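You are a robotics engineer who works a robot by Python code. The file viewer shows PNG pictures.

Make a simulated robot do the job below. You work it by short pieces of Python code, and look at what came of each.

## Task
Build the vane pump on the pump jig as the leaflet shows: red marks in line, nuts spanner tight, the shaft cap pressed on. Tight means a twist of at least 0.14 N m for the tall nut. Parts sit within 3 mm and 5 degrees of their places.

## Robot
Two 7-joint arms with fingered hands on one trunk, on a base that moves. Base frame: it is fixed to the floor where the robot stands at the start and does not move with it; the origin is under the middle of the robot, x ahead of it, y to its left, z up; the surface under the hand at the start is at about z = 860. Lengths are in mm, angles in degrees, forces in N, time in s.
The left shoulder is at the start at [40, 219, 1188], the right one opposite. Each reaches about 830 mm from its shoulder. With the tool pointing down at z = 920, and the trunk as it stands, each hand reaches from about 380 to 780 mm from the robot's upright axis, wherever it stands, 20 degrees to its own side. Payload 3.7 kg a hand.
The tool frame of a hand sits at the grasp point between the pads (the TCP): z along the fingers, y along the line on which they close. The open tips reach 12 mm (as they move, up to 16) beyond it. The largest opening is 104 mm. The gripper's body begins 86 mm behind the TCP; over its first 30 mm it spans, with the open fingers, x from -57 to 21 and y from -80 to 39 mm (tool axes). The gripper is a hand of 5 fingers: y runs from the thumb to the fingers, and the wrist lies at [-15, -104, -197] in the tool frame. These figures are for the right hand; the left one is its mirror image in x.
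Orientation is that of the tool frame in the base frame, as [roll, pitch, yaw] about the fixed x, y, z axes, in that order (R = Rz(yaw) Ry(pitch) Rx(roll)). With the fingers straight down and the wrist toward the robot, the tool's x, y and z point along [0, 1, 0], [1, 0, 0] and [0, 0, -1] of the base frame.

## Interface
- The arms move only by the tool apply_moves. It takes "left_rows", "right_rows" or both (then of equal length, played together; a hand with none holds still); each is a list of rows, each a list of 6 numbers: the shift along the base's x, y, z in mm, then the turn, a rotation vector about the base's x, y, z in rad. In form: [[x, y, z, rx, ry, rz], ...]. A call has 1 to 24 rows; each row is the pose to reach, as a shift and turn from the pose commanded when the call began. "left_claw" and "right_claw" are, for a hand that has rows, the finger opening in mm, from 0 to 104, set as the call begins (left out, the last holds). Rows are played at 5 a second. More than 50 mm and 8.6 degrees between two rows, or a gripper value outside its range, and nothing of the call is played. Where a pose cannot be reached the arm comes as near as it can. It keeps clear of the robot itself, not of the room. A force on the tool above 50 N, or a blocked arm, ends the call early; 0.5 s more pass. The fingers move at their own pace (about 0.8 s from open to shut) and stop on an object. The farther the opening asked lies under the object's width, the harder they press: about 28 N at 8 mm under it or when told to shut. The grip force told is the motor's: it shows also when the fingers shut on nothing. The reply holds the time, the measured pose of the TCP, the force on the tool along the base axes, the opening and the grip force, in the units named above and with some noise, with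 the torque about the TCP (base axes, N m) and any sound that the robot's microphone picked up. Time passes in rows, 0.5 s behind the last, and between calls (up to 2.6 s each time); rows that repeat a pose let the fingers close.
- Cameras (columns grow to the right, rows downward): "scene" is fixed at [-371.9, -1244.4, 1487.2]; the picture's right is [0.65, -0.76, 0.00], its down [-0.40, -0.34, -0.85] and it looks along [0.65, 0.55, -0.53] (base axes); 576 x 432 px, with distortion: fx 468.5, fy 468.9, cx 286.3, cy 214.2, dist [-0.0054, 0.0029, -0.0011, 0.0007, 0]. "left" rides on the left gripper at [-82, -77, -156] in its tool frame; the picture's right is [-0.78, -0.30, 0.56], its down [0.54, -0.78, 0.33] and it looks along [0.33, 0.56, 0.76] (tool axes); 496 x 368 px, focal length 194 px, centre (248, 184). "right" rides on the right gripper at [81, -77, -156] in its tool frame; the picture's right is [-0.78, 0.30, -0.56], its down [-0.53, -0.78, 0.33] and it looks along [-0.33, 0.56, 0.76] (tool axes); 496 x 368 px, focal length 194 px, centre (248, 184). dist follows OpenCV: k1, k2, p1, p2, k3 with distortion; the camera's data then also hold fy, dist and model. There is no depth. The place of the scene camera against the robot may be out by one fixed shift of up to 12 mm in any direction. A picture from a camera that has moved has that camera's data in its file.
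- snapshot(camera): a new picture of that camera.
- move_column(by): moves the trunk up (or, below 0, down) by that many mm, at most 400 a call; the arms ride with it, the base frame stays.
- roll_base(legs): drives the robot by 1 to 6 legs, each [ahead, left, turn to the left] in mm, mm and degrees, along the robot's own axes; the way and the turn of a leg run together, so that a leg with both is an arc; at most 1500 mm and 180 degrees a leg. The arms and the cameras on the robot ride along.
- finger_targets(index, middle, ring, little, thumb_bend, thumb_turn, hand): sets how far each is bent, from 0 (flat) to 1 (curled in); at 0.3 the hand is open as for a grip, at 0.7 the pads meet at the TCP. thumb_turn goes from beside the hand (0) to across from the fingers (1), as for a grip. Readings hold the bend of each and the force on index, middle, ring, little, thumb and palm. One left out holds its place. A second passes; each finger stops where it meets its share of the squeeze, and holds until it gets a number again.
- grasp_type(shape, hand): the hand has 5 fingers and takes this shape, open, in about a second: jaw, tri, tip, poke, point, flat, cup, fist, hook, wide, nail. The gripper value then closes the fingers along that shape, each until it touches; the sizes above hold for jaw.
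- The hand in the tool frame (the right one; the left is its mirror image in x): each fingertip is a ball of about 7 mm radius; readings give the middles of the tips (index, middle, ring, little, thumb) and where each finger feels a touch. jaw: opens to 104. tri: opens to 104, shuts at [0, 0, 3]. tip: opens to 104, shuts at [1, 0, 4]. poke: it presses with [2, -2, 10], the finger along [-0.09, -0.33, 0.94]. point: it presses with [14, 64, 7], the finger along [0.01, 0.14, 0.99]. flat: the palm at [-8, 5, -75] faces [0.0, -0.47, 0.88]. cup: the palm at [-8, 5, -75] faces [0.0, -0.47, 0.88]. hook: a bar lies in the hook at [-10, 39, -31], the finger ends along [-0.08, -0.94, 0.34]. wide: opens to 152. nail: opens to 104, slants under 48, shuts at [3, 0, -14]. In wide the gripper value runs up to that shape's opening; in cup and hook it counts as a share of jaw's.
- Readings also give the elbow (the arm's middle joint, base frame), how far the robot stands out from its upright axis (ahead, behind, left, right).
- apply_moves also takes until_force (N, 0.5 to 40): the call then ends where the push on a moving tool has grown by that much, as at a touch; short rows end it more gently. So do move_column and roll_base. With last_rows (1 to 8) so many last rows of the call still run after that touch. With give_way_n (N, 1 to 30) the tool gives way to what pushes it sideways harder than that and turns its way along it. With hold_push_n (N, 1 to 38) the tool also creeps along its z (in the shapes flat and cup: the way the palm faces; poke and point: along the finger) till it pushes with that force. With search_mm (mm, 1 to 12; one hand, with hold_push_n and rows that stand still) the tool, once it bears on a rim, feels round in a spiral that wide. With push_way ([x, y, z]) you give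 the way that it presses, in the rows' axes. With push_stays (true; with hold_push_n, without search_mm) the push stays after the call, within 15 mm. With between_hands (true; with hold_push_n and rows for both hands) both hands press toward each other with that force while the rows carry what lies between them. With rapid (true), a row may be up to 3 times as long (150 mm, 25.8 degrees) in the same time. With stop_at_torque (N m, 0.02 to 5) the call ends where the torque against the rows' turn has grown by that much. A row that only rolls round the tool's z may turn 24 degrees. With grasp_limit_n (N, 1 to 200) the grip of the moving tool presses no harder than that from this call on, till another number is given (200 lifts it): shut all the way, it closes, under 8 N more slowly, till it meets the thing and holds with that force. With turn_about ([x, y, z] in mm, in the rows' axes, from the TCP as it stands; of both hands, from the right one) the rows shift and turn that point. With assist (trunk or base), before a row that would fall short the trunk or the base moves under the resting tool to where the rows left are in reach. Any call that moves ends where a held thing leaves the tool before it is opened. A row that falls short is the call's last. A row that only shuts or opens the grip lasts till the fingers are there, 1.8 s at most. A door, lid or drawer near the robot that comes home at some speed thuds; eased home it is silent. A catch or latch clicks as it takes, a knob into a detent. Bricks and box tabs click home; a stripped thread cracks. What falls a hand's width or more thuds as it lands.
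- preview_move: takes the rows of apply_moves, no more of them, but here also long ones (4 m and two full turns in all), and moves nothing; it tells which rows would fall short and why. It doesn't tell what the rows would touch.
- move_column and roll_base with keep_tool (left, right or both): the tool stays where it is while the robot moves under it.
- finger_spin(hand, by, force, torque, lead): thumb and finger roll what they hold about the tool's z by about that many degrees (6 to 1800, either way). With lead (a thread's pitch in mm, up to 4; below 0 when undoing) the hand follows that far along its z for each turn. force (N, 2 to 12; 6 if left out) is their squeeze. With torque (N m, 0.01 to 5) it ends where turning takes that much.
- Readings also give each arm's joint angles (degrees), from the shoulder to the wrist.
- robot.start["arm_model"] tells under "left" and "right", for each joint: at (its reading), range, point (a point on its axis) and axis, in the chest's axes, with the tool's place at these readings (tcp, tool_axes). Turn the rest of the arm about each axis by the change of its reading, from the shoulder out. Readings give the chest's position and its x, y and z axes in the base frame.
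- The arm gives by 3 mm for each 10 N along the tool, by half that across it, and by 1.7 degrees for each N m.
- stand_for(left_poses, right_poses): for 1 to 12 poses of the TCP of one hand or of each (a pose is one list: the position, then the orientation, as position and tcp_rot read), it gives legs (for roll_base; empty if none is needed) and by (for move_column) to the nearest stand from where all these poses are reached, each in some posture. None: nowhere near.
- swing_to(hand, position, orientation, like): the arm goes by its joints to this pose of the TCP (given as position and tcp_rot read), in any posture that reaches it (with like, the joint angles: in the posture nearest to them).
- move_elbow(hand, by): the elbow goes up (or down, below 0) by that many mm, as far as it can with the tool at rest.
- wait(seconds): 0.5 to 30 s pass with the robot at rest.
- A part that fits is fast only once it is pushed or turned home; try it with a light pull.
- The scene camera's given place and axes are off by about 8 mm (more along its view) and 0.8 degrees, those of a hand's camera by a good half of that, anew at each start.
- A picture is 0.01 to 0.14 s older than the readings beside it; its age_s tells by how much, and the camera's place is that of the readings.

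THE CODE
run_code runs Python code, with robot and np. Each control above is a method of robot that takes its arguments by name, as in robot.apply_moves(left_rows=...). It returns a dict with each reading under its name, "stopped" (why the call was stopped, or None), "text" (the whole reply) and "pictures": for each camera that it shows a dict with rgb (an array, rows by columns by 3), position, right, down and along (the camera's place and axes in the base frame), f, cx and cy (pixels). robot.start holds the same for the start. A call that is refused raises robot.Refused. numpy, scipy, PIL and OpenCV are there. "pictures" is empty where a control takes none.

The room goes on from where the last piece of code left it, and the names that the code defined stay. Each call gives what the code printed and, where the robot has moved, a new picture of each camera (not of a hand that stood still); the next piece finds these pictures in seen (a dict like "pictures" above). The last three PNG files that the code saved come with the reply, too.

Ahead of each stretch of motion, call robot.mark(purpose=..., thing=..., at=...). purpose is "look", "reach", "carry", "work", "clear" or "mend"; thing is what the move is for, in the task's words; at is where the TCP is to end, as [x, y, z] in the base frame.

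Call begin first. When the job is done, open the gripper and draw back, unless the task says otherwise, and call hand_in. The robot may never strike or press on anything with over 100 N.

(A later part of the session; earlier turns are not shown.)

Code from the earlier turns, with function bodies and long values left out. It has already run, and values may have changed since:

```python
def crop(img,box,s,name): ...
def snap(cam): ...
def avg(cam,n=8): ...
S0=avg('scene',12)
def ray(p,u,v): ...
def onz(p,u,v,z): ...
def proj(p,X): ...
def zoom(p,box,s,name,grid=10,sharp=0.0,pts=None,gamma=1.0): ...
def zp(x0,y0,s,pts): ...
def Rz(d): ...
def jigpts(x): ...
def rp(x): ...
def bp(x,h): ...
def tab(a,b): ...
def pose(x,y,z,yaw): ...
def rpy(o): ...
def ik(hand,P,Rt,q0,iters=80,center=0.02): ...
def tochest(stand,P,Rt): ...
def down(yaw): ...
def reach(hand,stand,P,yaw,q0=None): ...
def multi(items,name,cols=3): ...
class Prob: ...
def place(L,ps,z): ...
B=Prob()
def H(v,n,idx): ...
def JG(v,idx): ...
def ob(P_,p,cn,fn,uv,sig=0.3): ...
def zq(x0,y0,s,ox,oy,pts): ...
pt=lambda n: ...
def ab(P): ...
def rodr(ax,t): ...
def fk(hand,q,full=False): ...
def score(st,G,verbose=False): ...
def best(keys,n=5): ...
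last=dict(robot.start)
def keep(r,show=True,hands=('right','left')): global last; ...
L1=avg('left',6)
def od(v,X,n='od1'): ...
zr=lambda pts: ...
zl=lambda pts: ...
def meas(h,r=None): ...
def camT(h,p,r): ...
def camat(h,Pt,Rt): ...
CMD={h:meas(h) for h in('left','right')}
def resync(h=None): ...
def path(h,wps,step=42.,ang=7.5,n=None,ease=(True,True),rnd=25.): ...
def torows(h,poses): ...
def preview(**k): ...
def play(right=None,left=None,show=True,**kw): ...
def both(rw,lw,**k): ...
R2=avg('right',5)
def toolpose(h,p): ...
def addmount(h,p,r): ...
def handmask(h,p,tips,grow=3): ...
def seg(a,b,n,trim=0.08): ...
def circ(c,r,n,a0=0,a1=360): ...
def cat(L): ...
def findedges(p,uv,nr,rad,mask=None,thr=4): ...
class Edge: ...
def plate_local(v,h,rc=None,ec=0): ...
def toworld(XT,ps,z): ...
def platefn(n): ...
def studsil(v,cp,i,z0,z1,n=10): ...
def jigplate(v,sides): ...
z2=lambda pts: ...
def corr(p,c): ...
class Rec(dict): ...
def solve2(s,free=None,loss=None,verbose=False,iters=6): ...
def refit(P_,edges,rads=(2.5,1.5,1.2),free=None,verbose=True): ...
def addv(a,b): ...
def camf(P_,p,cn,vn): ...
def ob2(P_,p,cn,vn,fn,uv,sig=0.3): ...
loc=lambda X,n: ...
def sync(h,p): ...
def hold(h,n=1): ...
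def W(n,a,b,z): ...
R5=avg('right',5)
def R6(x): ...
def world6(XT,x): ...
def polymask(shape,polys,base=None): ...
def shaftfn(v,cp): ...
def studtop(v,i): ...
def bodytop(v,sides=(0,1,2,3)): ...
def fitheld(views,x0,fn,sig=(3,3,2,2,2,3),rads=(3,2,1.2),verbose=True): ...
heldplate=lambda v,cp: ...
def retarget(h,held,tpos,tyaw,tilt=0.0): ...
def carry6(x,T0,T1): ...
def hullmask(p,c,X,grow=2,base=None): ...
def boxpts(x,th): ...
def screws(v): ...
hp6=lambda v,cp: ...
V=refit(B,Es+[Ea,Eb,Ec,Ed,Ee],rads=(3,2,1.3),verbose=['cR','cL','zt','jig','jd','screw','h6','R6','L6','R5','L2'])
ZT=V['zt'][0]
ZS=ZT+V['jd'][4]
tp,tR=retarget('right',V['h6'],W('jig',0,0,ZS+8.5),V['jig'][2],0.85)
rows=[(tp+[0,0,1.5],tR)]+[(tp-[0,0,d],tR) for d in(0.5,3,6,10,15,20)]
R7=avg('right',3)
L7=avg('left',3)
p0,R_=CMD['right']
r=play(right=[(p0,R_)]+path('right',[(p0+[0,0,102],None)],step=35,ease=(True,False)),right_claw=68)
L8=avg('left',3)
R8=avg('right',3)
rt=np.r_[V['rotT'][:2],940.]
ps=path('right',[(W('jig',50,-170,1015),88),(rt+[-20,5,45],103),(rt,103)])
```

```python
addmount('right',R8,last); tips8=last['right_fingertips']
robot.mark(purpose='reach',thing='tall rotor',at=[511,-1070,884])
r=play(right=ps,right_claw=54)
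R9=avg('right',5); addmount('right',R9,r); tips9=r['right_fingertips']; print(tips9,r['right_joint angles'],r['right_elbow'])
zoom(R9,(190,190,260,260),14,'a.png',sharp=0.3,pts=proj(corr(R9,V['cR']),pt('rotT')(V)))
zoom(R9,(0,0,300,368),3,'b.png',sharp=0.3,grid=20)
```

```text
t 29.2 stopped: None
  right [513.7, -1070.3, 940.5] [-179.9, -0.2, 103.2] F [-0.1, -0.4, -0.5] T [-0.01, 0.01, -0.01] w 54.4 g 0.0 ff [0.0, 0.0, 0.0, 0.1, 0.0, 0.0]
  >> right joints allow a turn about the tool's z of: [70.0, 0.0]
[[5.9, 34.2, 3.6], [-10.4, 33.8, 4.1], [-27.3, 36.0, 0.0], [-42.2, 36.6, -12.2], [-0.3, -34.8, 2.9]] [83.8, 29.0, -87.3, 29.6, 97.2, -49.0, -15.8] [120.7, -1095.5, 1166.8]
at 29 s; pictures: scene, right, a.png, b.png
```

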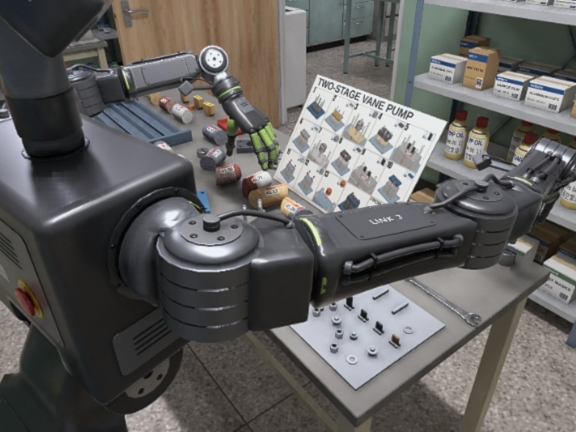

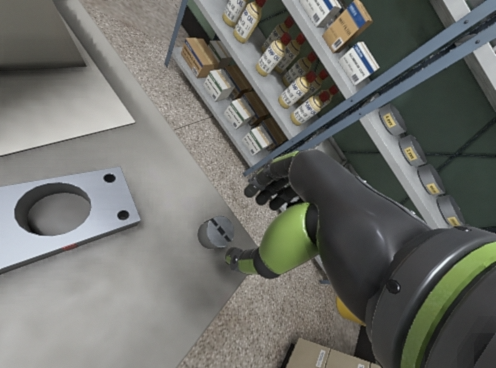

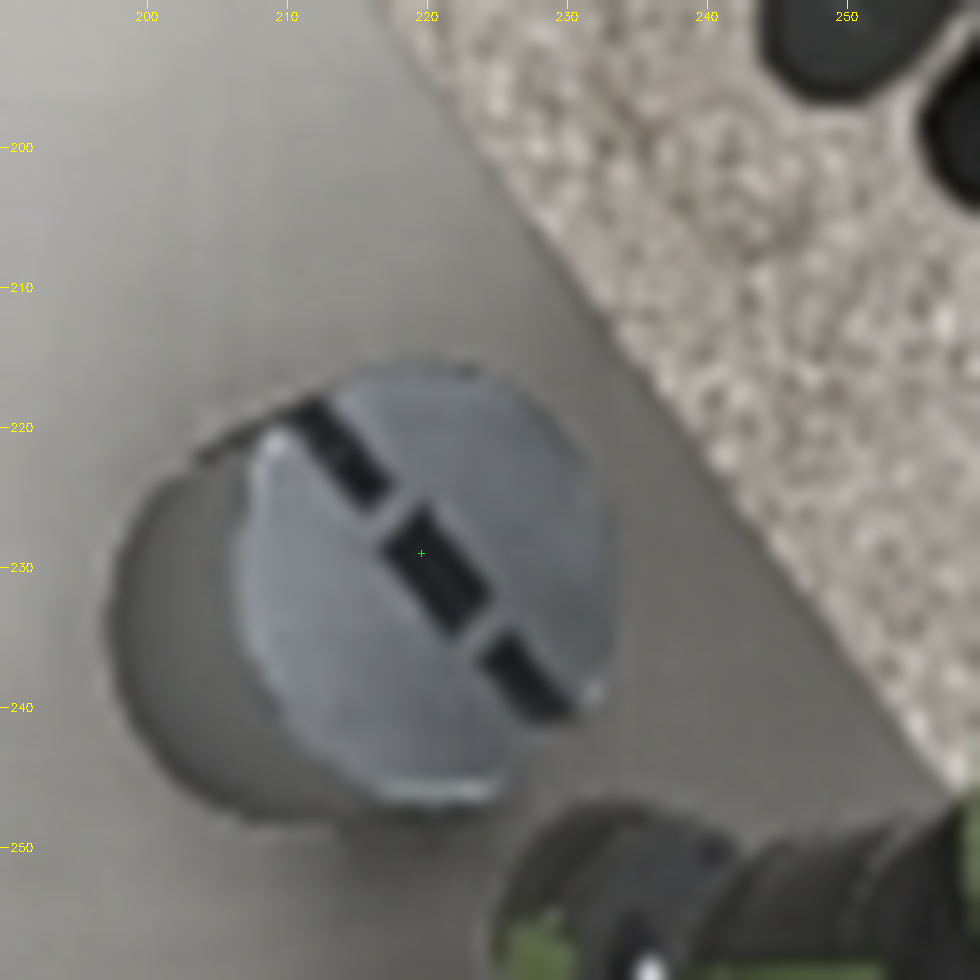

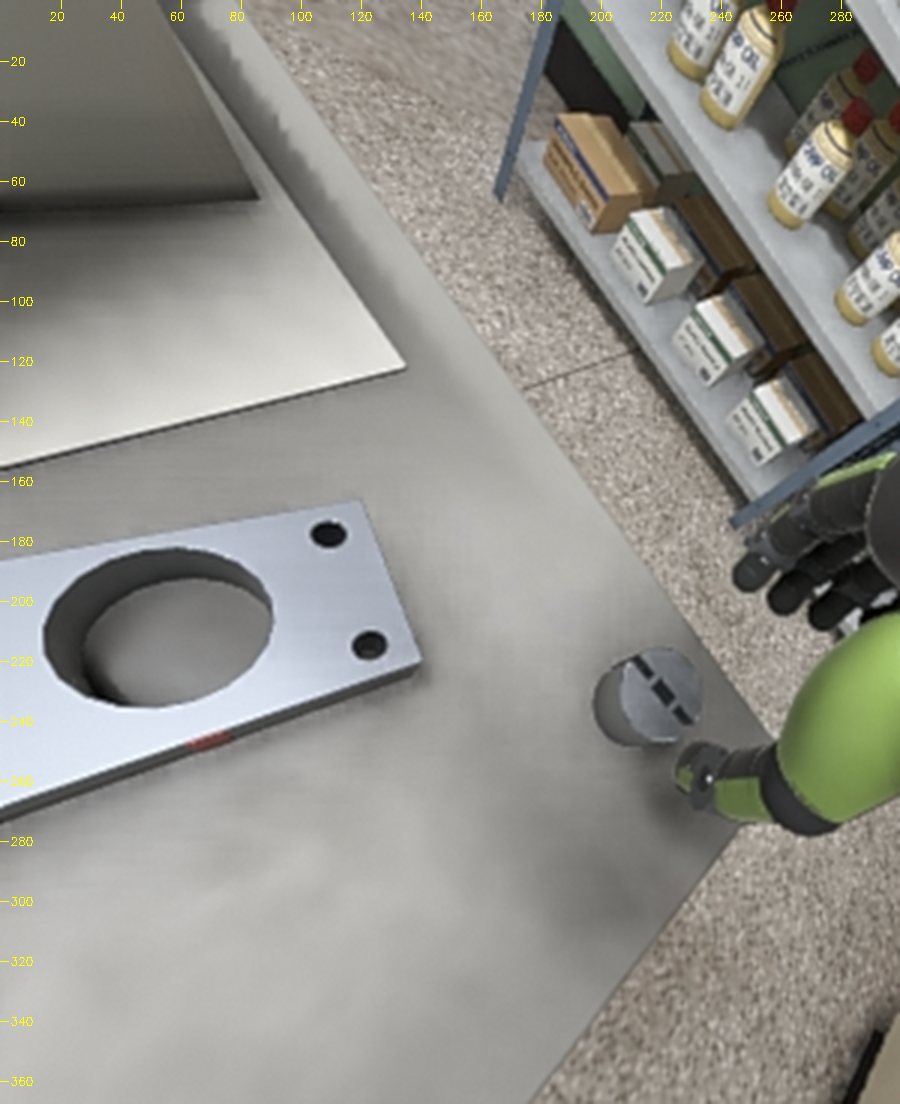

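```python
def rotor_local(v,z,h,cploc=None,wall=True):
    Rr,hw,hl,sw,r0=v['rd']
    L=[circ((0,0,z),Rr,14,-75,75),circ((0,0,z),Rr,14,105,255)]
    for s in(-1,1):
        L+=[seg((s*hw,-hl,z),(s*hw,hl,z),4,.25),seg((-hw,s*hl,z),(hw,s*hl,z),2,.35)]
        for q in(-1,1): L.append(seg((s*sw,q*r0,z),(s*sw,q*Rr,z),4,.22))
        L.append(seg((-sw,s*r0,z),(sw,s*r0,z),1,.5))
    if cploc is not None and wall:
        a=np.degrees(np.arctan2(cploc[1],cploc[0])); L.append(circ((0,0,z-h),Rr,14,a-70,a+70))
    return cat(L)
def rotfn(n):
    def f(v,cp):
        ps=v[n]; cl=Rz(ps[2]).T@(cp-[ps[0],ps[1],0])
        return toworld(rotor_local(v,ps[3],ps[3],cl),ps,v['zt'][0])
    return f
c=corr(R9,V['cR']); a,b,m=[onz(c,*q,ZT+27.3) for q in zp(190,190,14,[(305,408),(553,716),(437,571)])]; d=a-b; yw=np.degrees(np.arctan2(d[1],d[0]))-90; print(m,yw,np.linalg.norm(d))
B.add('rd',[17.8,2.7,5.2,1.8,7.5],1.); B.add('rT',[m[0],m[1],yw,27.3],[20,20,20,1.5])
B.terms.append(lambda v:(v['rotT']-v['rT'][[0,1,3]])/0.05)
mR9=handmask('right',R9,tips9,1); cf9=camf(B,R9,'cR','R9')
Er=Edge(R9,cf9,rotfn('rT'),mR9); Eq=Edge(R9,cf9,platefn('ringT'),mR9)
V=refit(B,[Er,Eq],rads=(2.5,1.5,1.1),verbose=['cR','zt','rd','rT','ringT','bore','holes','R9','jig'])
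Er.show(V,(190,205,245,255),18,'a.png');
```

```text
[  510.5  -1072.65   889.02] -9.51414592108118 34.1865634261265
cR [ 0.05  0.29  0.17  0.94 -1.57 -3.77 -0.25 -1.08 -0.22] +- [0.07 0.07 0.05 0.68 0.61 1.11 0.16 0.31 0.32]
zt [861.36] +- [1.14]
jig [ 193.75 -678.84  -12.02] +- [0.47 0.52 0.06]
ringT [ 429.52 -949.65   63.12   27.97] +- [0.57 0.56 0.09 0.29]
holes [4.48 6.61] +- [0.03 0.06]
bore [21.88  3.05] +- [0.06 0.09]
rd [18.31  2.9   5.05  2.02  7.78] +- [0.15 0.2  0.26 0.15 0.36]
rT [  510.23 -1071.69    -9.47    28.36] +- [0.71 0.66 0.64 0.46]
R9 [ 0.03 -0.02  0.03 -0.42 -0.2   0.12  0.    0.    0.  ] +- [0.07 0.07 0.07 0.33 0.33 0.34 0.   0.   0.  ]
wrms 0.52 1974
at 29 s; pictures: a.png
```

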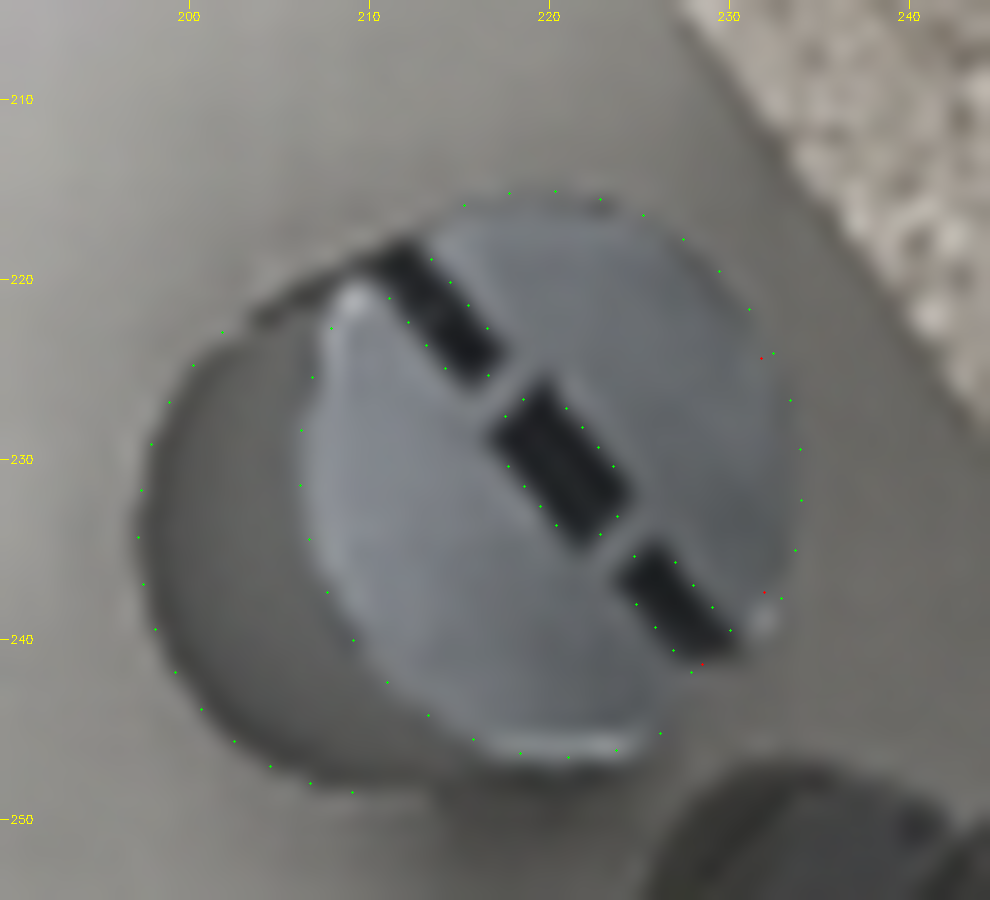

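```python
sync('right',R9); ZT=V['zt'][0]
yw=V['rT'][2]+90+18; Rg=down(yw); g=np.r_[V['rT'][:2],ZT+28-9+4]-Rg@[-2.3,0.2,0]
r=play(right=path('right',[(g+[0,0,30],yw),(g,yw)],step=18,rnd=8))
Ra=avg('right',2); Pt,Rt=toolpose('right',Ra); print(Pt,g)
e=Rt.T@(np.r_[V['rT'][:2],Pt[2]]-Pt); print('rotor in tool',e)
if abs(e[0]+2.3)<2.5 and abs(e[1])<2.5:
    r=play(right=hold('right',1),right_claw=23,grasp_limit_n=16); print(r['right_fingertips'])
    robot.mark(purpose='carry',thing='tall rotor',at=[194,-680,917])
    if r['right_finger_force']>5:
        r=play(right=path('right',[(CMD['right'][0]+[-3,1,45],None)],step=22,ease=(True,False))); print(r['right_fingertips'])
Rb=avg('right',4)
multi([(Ra,(200,170,290,270),7),(Rb,(200,170,290,270),7)],'a.png',2)
```

```text
sync right [  512.7  -1072.37   940.19] [-179.99   -0.24  103.17]
t 31.3 stopped: None
  right [509.2, -1069.7, 884.8] [-179.9, 0.0, 98.3] F [0.5, 0.8, -0.5] T [-0.01, 0.01, 0.0] w 54.4 g 0.0 ff [0.0, 0.0, 0.1, 0.0, 0.0, 0.0]
  >> right joints allow a turn about the tool's z of: [60.0, 0.0]
[  510.4  -1068.69   884.51] [  509.69 -1069.44   884.36]
rotor in tool [-2.94 -0.6   0.  ]
t 32.6 stopped: None
  right [509.3, -1069.4, 884.6] [-179.9, 0.0, 98.4] F [0.6, -0.4, -0.2] T [-0.01, -0.03, -0.02] w 29.0 g 15.6 ff [8.3, 5.5, 0.0, 0.0, 13.1, 0.1]
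  >> right joints allow a turn about the tool's z of: [60.0, 0.0]
[[6.1, 22.2, 3.5], [-10.4, 22.3, 3.9], [-28.1, 16.4, 0.3], [-43.4, 17.8, -11.8], [-0.2, -23.1, 2.3]]
t 33.8 stopped: None
  right [505.5, -1068.1, 929.0] [-179.9, 0.0, 98.4] F [-0.2, -0.7, -2.2] T [0.03, 0.02, -0.04] w 28.3 g 16.0 ff [8.3, 5.6, 0.0, 0.0, 12.9, 0.0]
  >> right joints allow a turn about the tool's z of: [70.0, -10.0]
[[6.1, 22.2, 3.5], [-10.4, 22.3, 3.9], [-28.1, 16.4, 0.3], [-43.3, 18.0, -11.7], [-0.2, -23.1, 2.3]]
at 34 s; pictures: scene, right, a.png
```

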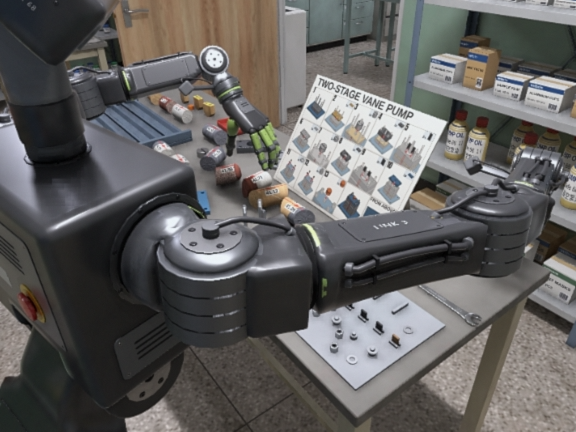

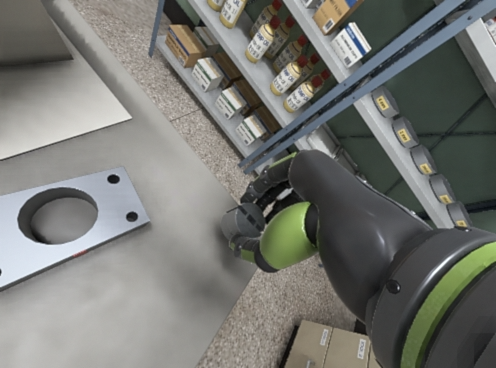

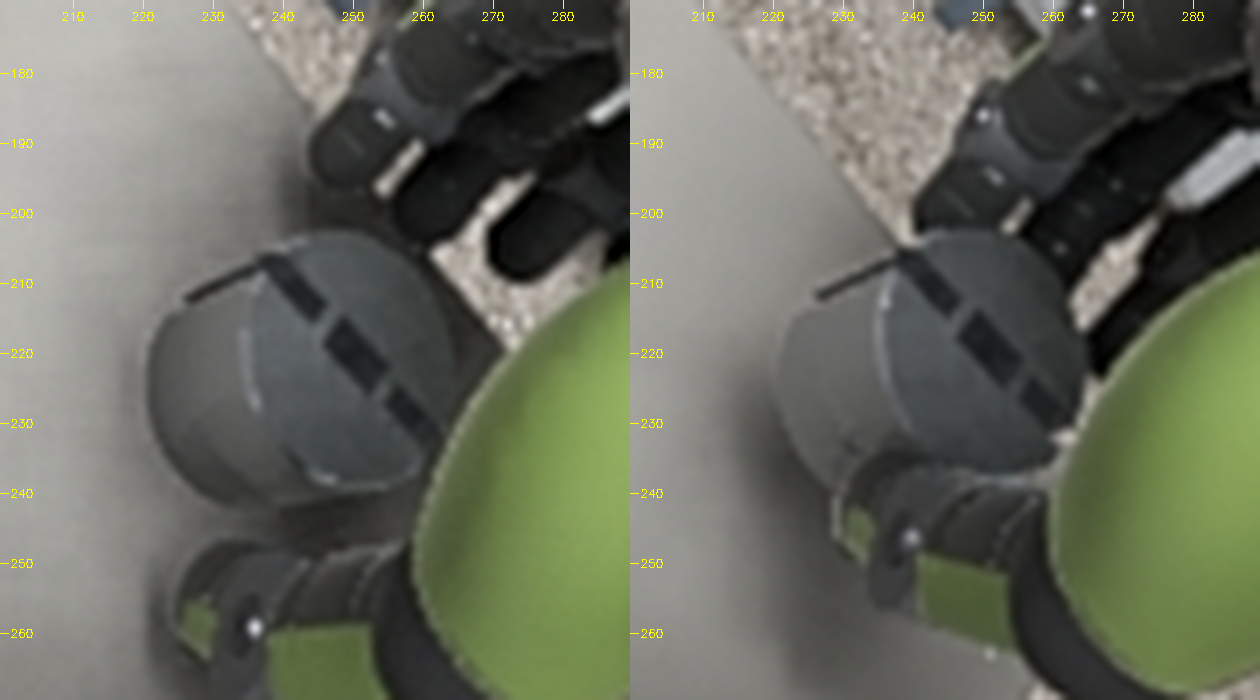

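```python
ZSH=ZT+V['jd'][5]
yw=V['jig'][2]+90+18; Rg=down(yw); g=W('jig',0,0,ZSH+7+23.2)-Rg@[-2.8,0,0]
ps=path('right',[(W('jig',270,-290,1000),98),(W('jig',60,-170,1028),yw),(g+[0,-8,14],yw),(g,yw)],rnd=20)
print(len(ps))
r=play(right=ps)
Rc_=avg('right',5); addmount('right',Rc_,r); Lc_=avg('left',5); tipsc=r['right_fingertips']
Pt,Rt=toolpose('right',Rc_); print(Pt,g)
x0=np.r_[Pt+Rt@[-2.8,0,-4.9],0,0,-12]
def heldrot(h,n='held',wall=True):
    def f(v,cp):
        x=v[n]; cl=R6(x).T@(cp-x[:3]); return world6(rotor_local(v,0,h,cl,wall),x)
    return f
vv=dict(V); vv['held']=x0
cR_=corr(Rc_,V['cR']); cL_=corr(Lc_,V['cL'])
multi([(Rc_,(190,180,280,270),7,proj(cR_,heldrot(28)(vv,cR_['position'])[0])),(Lc_,(260,15,350,105),7,proj(cL_,np.vstack([heldrot(28)(vv,cL_['position'])[0],JG(V,['C','S0','S3'])])))],'a.png',2)
```

```text
16
t 38.0 stopped: None
  right [193.9, -671.9, 1010.0] [179.8, 0.2, 96.0] F [0.2, 0.6, -2.8] T [-0.02, 0.01, 0.05] w 28.1 g 16.6 ff [8.6, 5.7, 0.0, 0.0, 13.5, 0.1]
  >> right joints allow a turn about the tool's z of: [100.0, -240.0]
[ 192.65 -671.47 1011.71] [ 193.46 -676.06 1011.58]
at 38 s; pictures: scene, right, a.png
```

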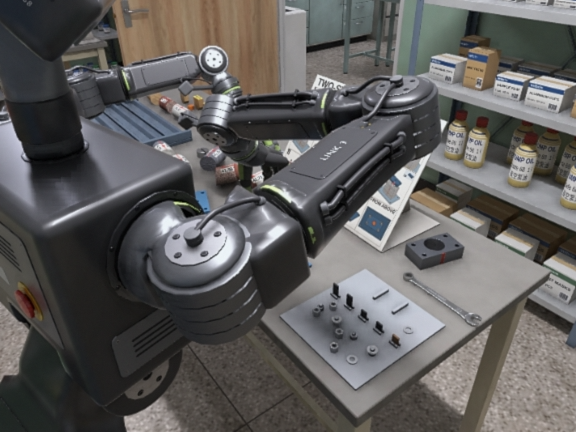

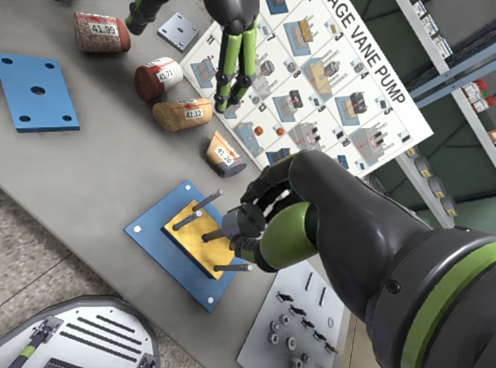

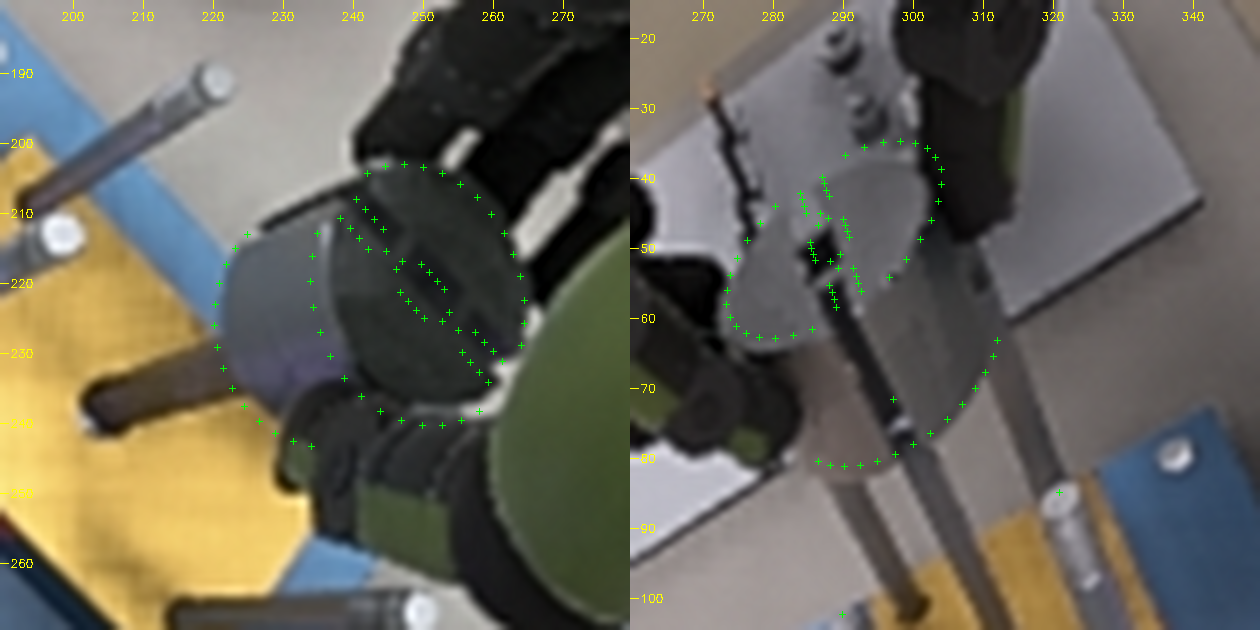

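```python
def stretch(p,box,s,name,lo=None,hi=None,pts=None):
    x0,y0,x1,y1=[int(b) for b in box]; img=p['rgbf'] if 'rgbf' in p else p['rgb'].astype(np.float32); sub=img[max(y0,0):y1,max(x0,0):x1]
    lo=np.percentile(sub,1) if lo is None else lo; hi=np.percentile(sub,97) if hi is None else hi
    q=np.clip((img-lo)/(hi-lo),0,1)**0.7*255
    return zoom(q,box,s,name,pts=pts,grid=5 if s>=10 else 10)
def joint(x0,fn,views,sig=(4,4,3,5,5,5),rads=(3.5,2.2,1.3),extra=None,occl=None,verbose=True,stackz=35):
    """views: list of (hand,pic,tips,mask for held or None)"""
    Pp=Prob(); Pp.v=dict(V); Pp.add('held',x0,sig); es=[]; hs=[]; free=['held']
    for k,(h,p,tips,m) in enumerate(views):
        cn='cR' if h=='right' else 'cL'; vn='vw%d'%k; cf=camf(Pp,p,cn,vn); free.append(vn)
        hm=handmask(h,p,tips,1); mh=hm if m is None else hm|m
        if fn is not None:
            e=Edge(p,cf,fn,mh); es.append(e); hs.append(e)
        ms=handmask(h,p,tips,3)
        if m is not None: ms=ms|m
        if occl is not None: ms=hullmask(p,corr(p,V[cn]),occl,3,ms)
        def st(v,cp):
            L=[screws(v)]+[studtop(v,i) for i in range(4) if np.linalg.norm(JG(V,['S%d'%i])[0]-cp)<245 or False]
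            return cat(L+[studsil(v,cp,0,stackz,100,6),studsil(v,cp,3,stackz,100,6)])
        cp0=corr(p,V[cn])['position']; near=[i for i in range(4) if np.linalg.norm(JG(V,['S%d'%i])[0]-cp0)<290]
        es.append(Edge(p,cf,lambda v,cp,near=near:cat([screws(v)]+[studtop(v,i) for i in near]+[studsil(v,cp,0,stackz,100,6),studsil(v,cp,3,stackz,100,6)]),ms))
        if h=='left' and BLUE: es.append(Edge(p,cf,platefn('blue'),hm))
        if extra: extra(Pp,k,p,cf)
    v=refit(Pp,es,rads=rads,free=free,verbose=verbose)
    if verbose: print('rel jig',loc(v['held'][:3],'jig')+[0,0,ZT],'tilt',v['held'][3:5],'dyaw',v['held'][5]-V['jig'][2])
    return v,es,Pp
BLUE=True
loc=lambda X,n:(Rz(V[n][2]).T@(X-[V[n][0],V[n][1],ZT])).round(2)
a=stretch(Rc_,(212,195,272,250),12,'a.png',10,130); b=stretch(Lc_,(265,30,325,90),12,'b.png',10,150)
```

```text
at 38 s; pictures: a.png, b.png
```

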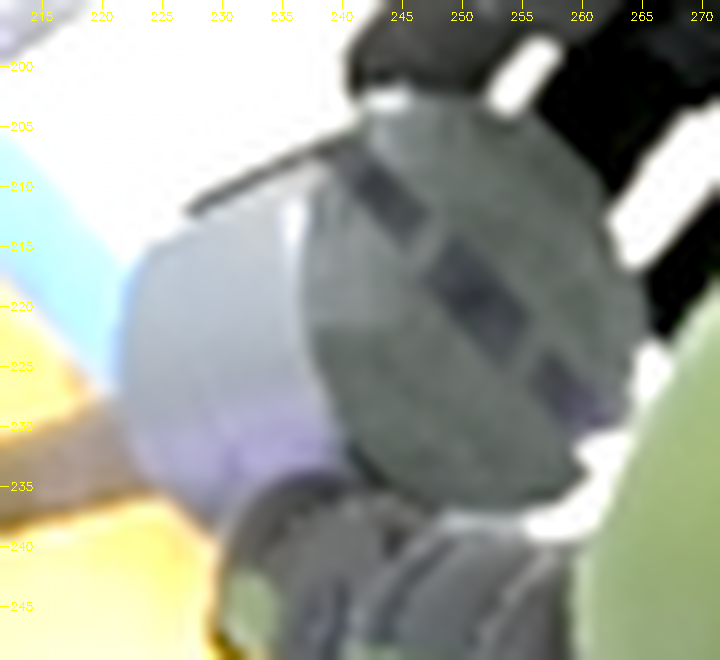

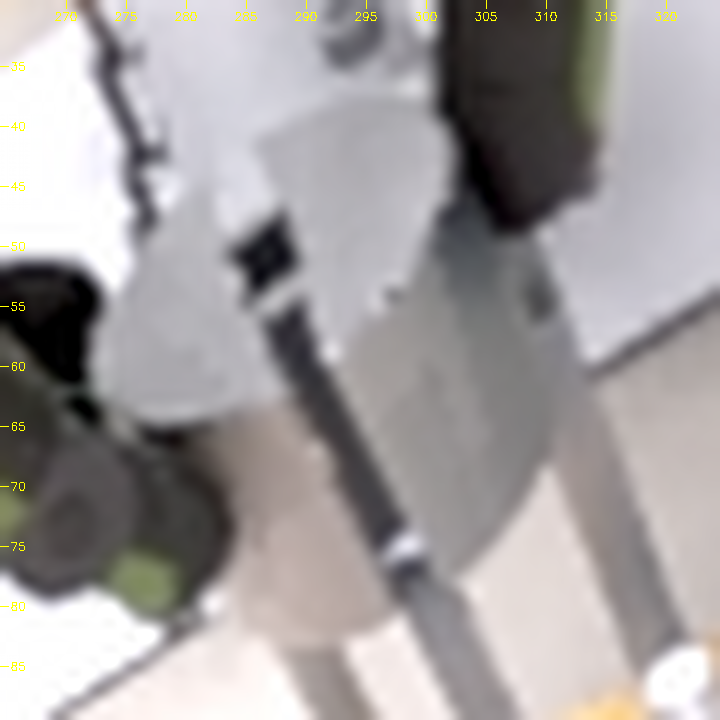

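```python
tipsL=last['left_fingertips']
def extra(Pp,k,p,cf):
    uv=[zp(212,195,12,[(477,298)]),zp(265,30,12,[(268,252)])][k]
    Pp.terms.append(lambda v:(proj(cf(v),v['held'][:3])-uv)/0.35)
def rotall(h):
    def f(v,cp):
        x=v['held']; cl=R6(x).T@(cp-x[:3]); Rr,hw,hl,sw,r0=v['rd']; L=[rotor_local(v,0,h,cl)]
        a=np.arctan2(cl[1],cl[0])
        for s in(-1,1):
            q=Rr*np.array([np.cos(a+s*1.47),np.sin(a+s*1.47)]); L.append(seg([*q,-2],[*q,-h],5))
        return world6(cat(L),x)
    return f
cyl=lambda x,r,h:np.vstack([world6(circ((0,0,z),r,16),x)[0] for z in(0,-h)])
x1=x0+[1.2,0,-0.3,0,3,0]
mLx=polymask((368,496),[[(300,20),(330,20),(316,50),(302,50)],[(255,50),(272,50),(272,63),(284,70),(283,82),(255,82)]])
v,es,Pp=joint(x1,rotall(28),[('right',Rc_,tipsc,None),('left',Lc_,tipsL,mLx)],extra=extra,occl=cyl(x0,19,29))
es[0].show(v,(205,190,275,255),12,'a.png',gamma=.6); es[2].show(v,(262,28,325,92),12,'b.png',gamma=.8); 
print('bottom',loc(v['held'][:3]+R6(v['held'])@[0,0,-28],'jig')+[0,0,ZT])
```

```text
held [ 194.81 -676.05 1015.86    1.44    1.74  -11.54] +- [0.13 0.22 0.23 0.45 0.49 0.51]
vw0 [-0.03  0.04  0.01 -0.01  0.85  0.22  0.   -0.   -0.  ] +- [0.05 0.05 0.06 0.23 0.24 0.3  0.   0.   0.  ]
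vw1 [ 0.02  0.   -0.08 -0.48 -0.6  -0.83 -0.    0.    0.  ] +- [0.04 0.05 0.03 0.22 0.25 0.17 0.   0.   0.  ]
wrms 0.594 355
rel jig [   0.45    2.95 1015.86] tilt [1.44 1.74] dyaw 0.4881685445783095
bottom [ -0.41   3.65 987.89]
at 38 s; pictures: a.png, b.png
```

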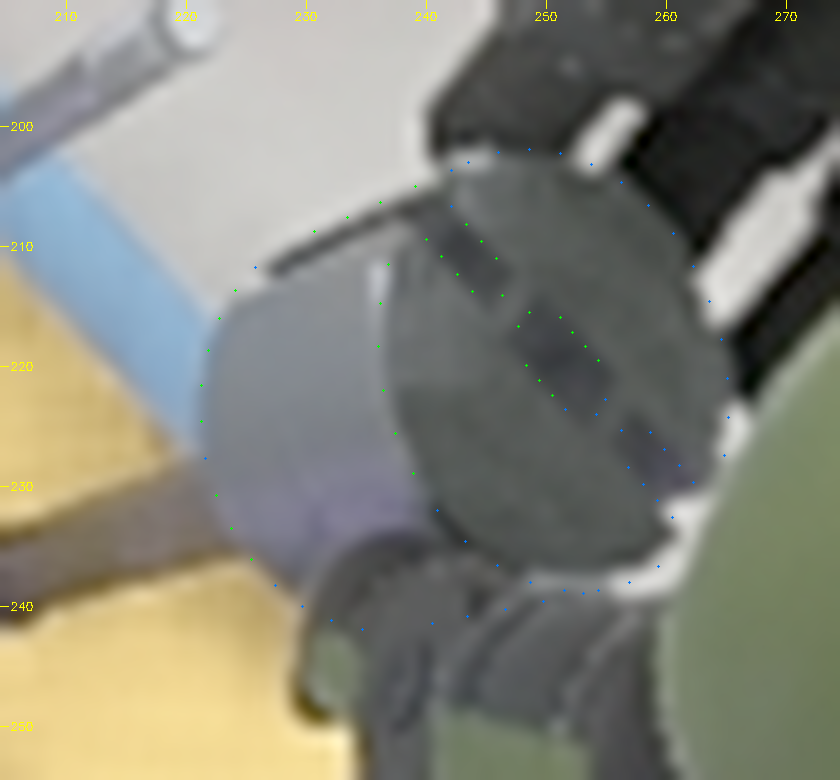

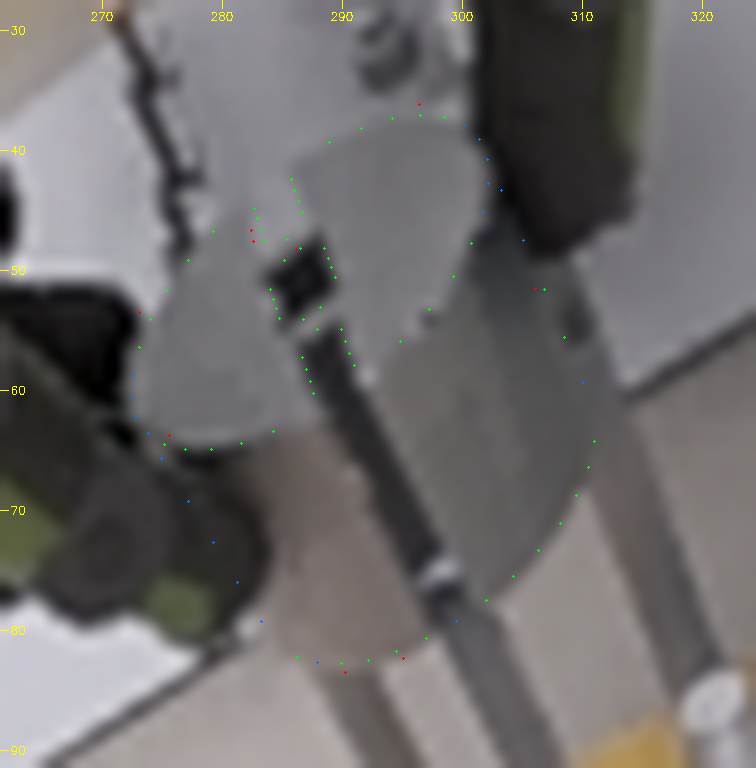

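```python
hx=v['held'].copy(); hb=hx.copy(); hb[:3]=hx[:3]+R6(hx)@[0,0,-28]
tp,tR=retarget('right',hb,W('jig',0,0,ZSH+2.5),V['jig'][2],0.8)
rows=[(tp+[0,0,2.5],tR),(tp+[0,0,1],tR)]+[(tp-[0,0,d],tR) for d in(1,3,6,10,15)]
r=play(right=rows,until_force=3.5)
Rd=avg('right',3); Ld=avg('left',3)
multi([(Rd,(190,180,280,270),7),(Ld,(260,25,350,115),7)],'a.png',2)
```

```text
t 40.2 stopped: stopped in row 7 (right hand): the force on the tool changed by as much as was asked; the commanded pose now lies on the row's line, as far along as the tool got
  right [191.4, -677.1, 994.3] [179.0, 1.5, 95.5] F [3.0, 2.9, -2.8] T [0.03, -0.08, 0.01] w 28.1 g 15.8 ff [10.2, 6.3, 0.1, 0.1, 13.1, 0.1]
  >> right joints allow a turn about the tool's z of: [90.0, -240.0] | stopped in row 7 (right hand): the force on the tool changed by as much as was asked; the commanded pose now lies on the row's line, as far along as the tool got
at 40 s; pictures: scene, right, a.png
```

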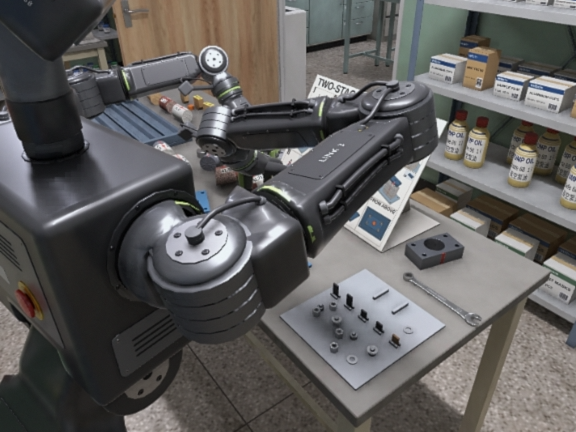

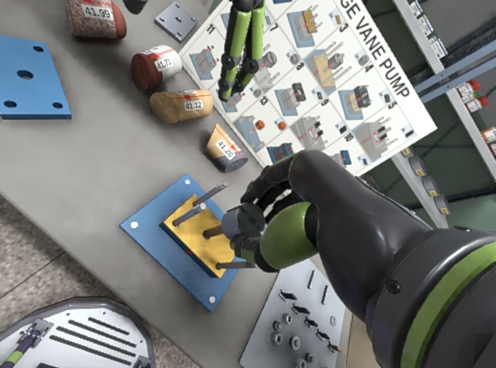

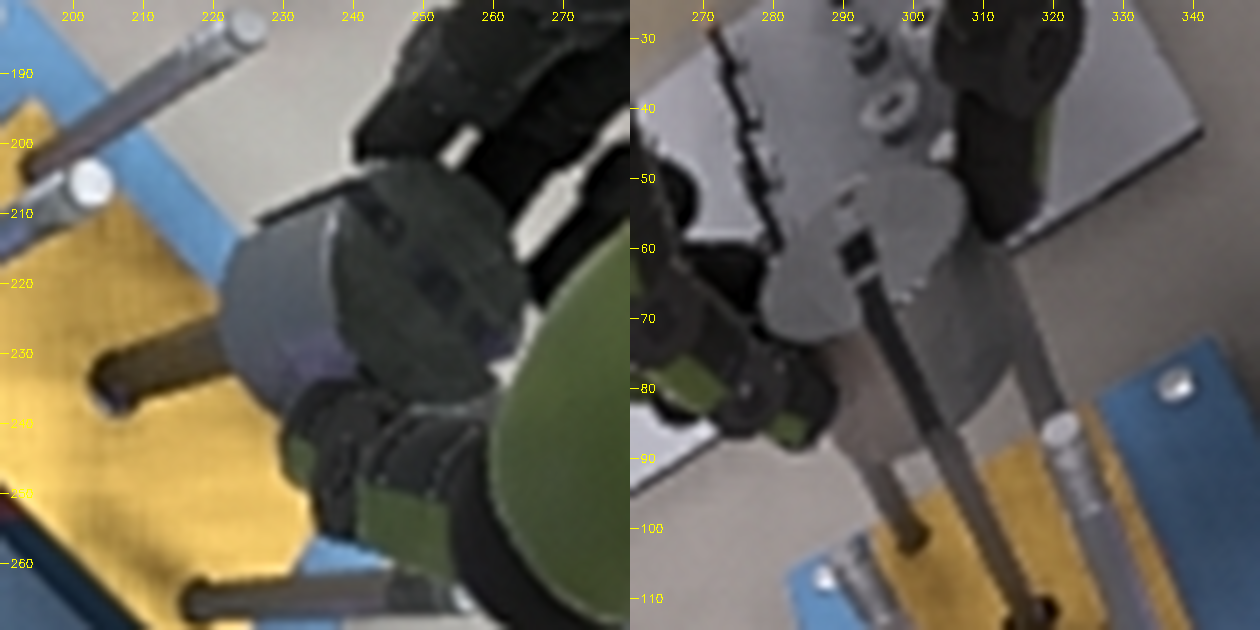

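```python
p0,R_=CMD['right']; o=np.array([0.6,0.6,0])
r=play(right=[(p0+o-[0,0,d],R_) for d in(3,10,20,32,44,56,66,72,76,79,82)],until_force=7)
print([l for l in r['text'].split('\n') if 'touch' in l])
Rd=avg('right',3); Ld=avg('left',3)
multi([(Rd,(180,150,300,280),5),(Ld,(255,45,375,175),5)],'a.png',2)
```

```text
t 44.4 stopped: stopped in row 11 (right hand): the force on the tool changed by as much as was asked; the commanded pose now lies on the row's line, as far along as the tool got
  right [191.6, -674.7, 919.3] [179.0, 1.5, 95.5] F [1.5, 0.0, -0.2] T [-0.02, 0.01, -0.02] w 28.1 g 16.2 ff [9.2, 6.4, 0.0, 0.0, 12.8, 0.0]
  >> right joints allow a turn about the tool's z of: [90.0, -70.0] | stopped in row 11 (right hand): the force on the tool changed by as much as was asked; the commanded pose now lies on the row's line, as far along as the tool got
['right_touch: [[4.3, 16.6, 4.3], [-9.9, 17.1, 4.7], -, -, [-1.0, -17.9, 3.7]]']
at 44 s; pictures: scene, right, a.png
```

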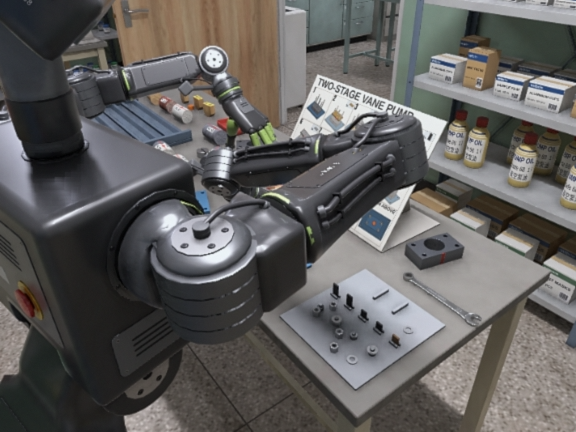

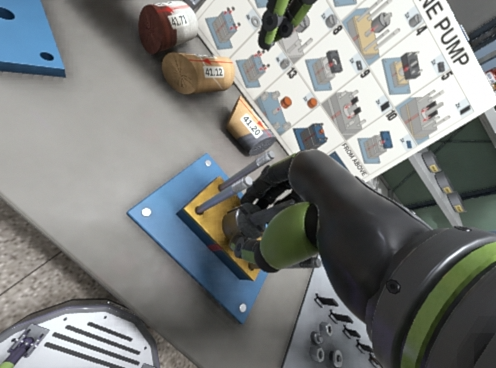

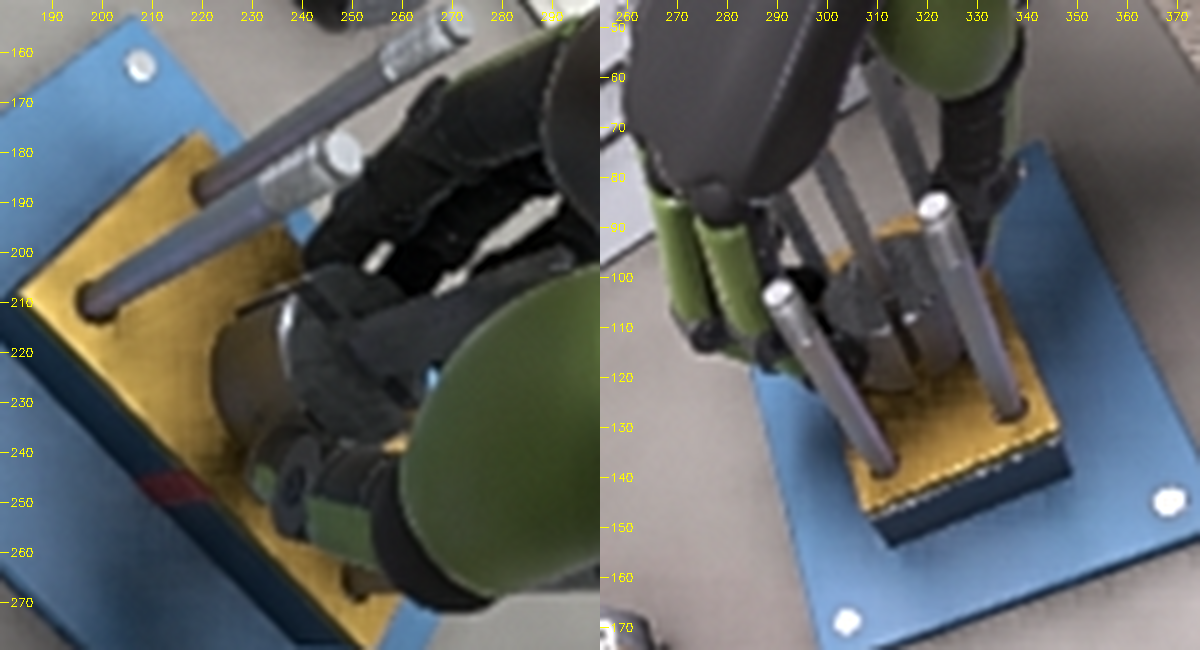

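```python
c2=corr(R2,V['cR']); c9=corr(R9,V['cR']); cS_=corr(S0,V['cS']); c1=corr(L1,V['cL'])
def tri(obs):
    A=np.zeros((3,3)); b=np.zeros(3)
    for c,uv in obs:
        d=ray(c,*uv); M=np.eye(3)-np.outer(d,d); A+=M; b+=M@c['position']
    X=np.linalg.solve(A,b); return X,[np.round(proj(c,X)[0]-uv,2).tolist() for c,uv in obs]
print('leaf bottom corner',loc(onz(c2,*zp(0,0,4.5,[(803,557)])[0],ZT),'ringT'),'flap corner',loc(onz(c9,*zp(0,0,3,[(406,367)])[0],ZT+1),'ringT'))
X,e=tri([(cS_,(446.5,121.5)),(corr(R5,V['cR']),(376.5,36))]); print('leaf top',X,loc(X,'ringT'),e)
p0,R_=CMD['right']
robot.mark(purpose='clear',thing='tall rotor',at=[192,-675,1003])
r=play(right=[(p0,R_)]+path('right',[(p0+[0,0,84],None)],step=35,ease=(True,False)),right_claw=44)
Re=avg('right',4); tipse=r['right_fingertips']; Le=avg('left',4); addmount('right',Re,r)
yw=V['ringT'][2]+90
ps=path('right',[(W('jig',70,-150,1012),108),(W('ringT',-45,30,985),145),(W('ringT',-5,0,925),yw)])
preview(right=ps)
multi([(Re,(150,170,270,290),5),(Le,(255,45,375,175),5)],'a.png',2)
```

```text
leaf bottom corner [53.22 93.61  0.  ] flap corner [ 94.87 -90.69   1.  ]
leaf top [ 513.15 -894.89 1124.8 ] [ 86.66 -49.84 263.45] [[0.0, -0.29], [-0.26, 0.4]]
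t 46.5 stopped: None
  right [189.8, -675.7, 1003.2] [179.0, 1.5, 95.5] F [0.1, 0.5, -0.2] T [-0.03, -0.01, 0.03] w 44.5 g 0.2 ff [0.0, 0.0, 0.0, 0.1, 0.0, 0.0]
  >> right joints allow a turn about the tool's z of: [90.0, -240.0]
every row is in reach
right fingertips at the last pose, as now bent (base frame): [[435.0, -927.0, 921.0], [451.0, -934.0, 921.0], [465.0, -943.0, 925.0], [480.0, -948.0, 937.0], [415.0, -983.0, 922.0]]
at 46 s; pictures: scene, right, a.png
```

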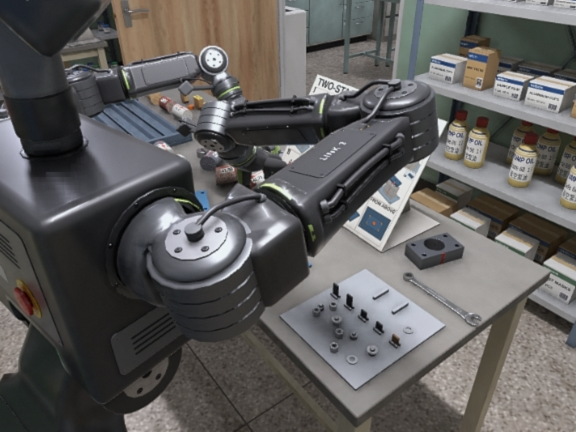

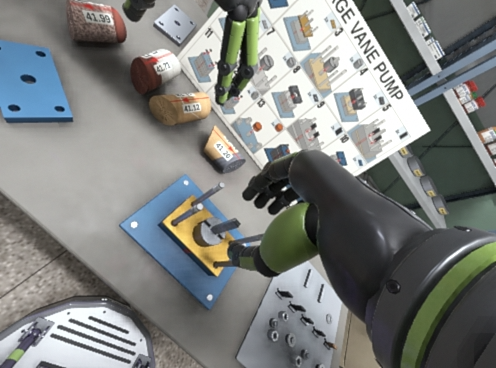

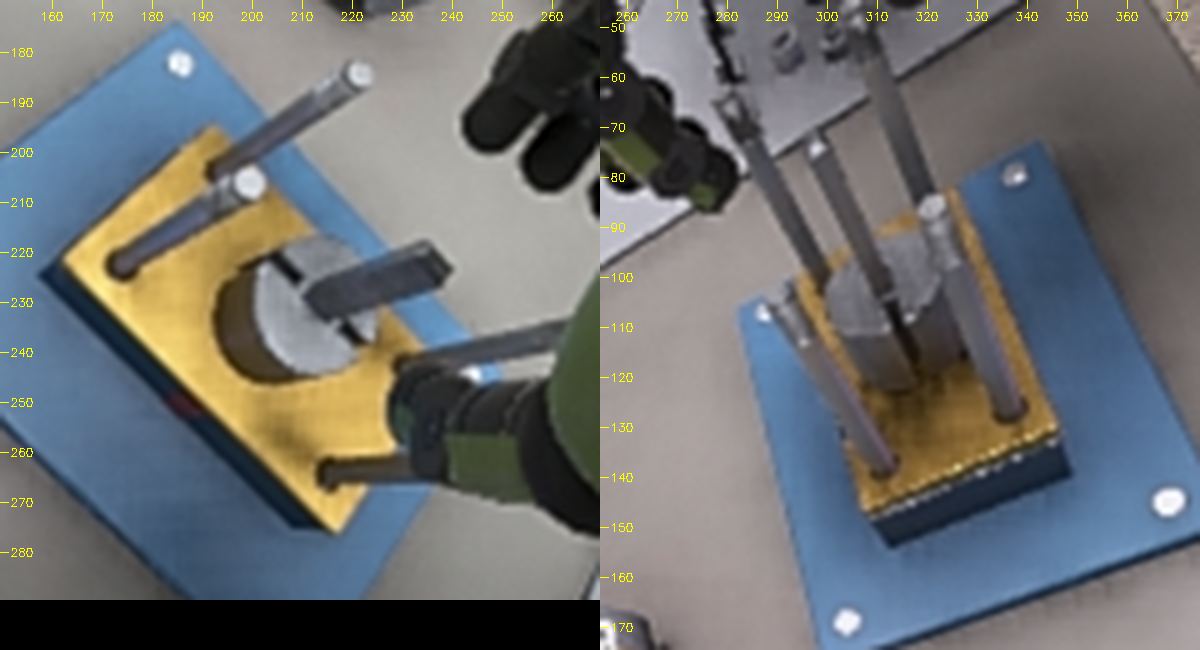

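```python
robot.mark(purpose='reach',thing='tall cam ring',at=[430,-950,875])
r=play(right=ps,right_claw=68)
Rf=avg('right',4); tipsf=r['right_fingertips']; addmount('right',Rf,r); print(tipsf,r['right_joint angles'])
Ef=Edge(Rf,camf(B,Rf,'cR','Rf'),platefn('ringT'),handmask('right',Rf,tipsf))
V=refit(B,[Ef],rads=(2.5,1.3),verbose=['cR','zt','ringT','Rf','jig']); ZT=V['zt'][0]
Ef.show(V,(130,130,310,300),6,'a.png');
```

```text
t 49.5 stopped: None
  right [426.5, -955.2, 922.3] [179.7, -0.1, 152.8] F [0.4, 0.4, 0.4] T [-0.02, 0.03, -0.01] w 66.9 g 0.1 ff [0.0, 0.0, 0.0, 0.1, 0.1, 0.0]
  >> right joints allow a turn about the tool's z of: [160.0, -20.0]
[[6.0, 41.4, 4.1], [-11.1, 40.8, 4.5], [-27.7, 41.0, 0.8], [-42.9, 43.4, -12.4], [0.7, -41.9, 3.6]] [83.1, 34.3, -91.1, 50.8, 119.3, -58.3, -56.3]
cR [ 0.08  0.32  0.19  0.67 -1.4  -5.08 -0.18 -1.01 -0.33] +- [0.07 0.07 0.05 0.65 0.55 0.98 0.15 0.31 0.32]
zt [862.22] +- [1.08]
jig [ 193.13 -678.18  -12.04] +- [0.37 0.4  0.06]
ringT [ 428.65 -948.87   63.09   27.98] +- [0.42 0.4  0.09 0.29]
Rf [-0.07  0.   -0.02  0.04  0.48 -0.14 -0.   -0.   -0.  ] +- [0.07 0.07 0.07 0.33 0.35 0.35 0.   0.   0.  ]
wrms 0.514 2065
at 49 s; pictures: scene, right, a.png
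```

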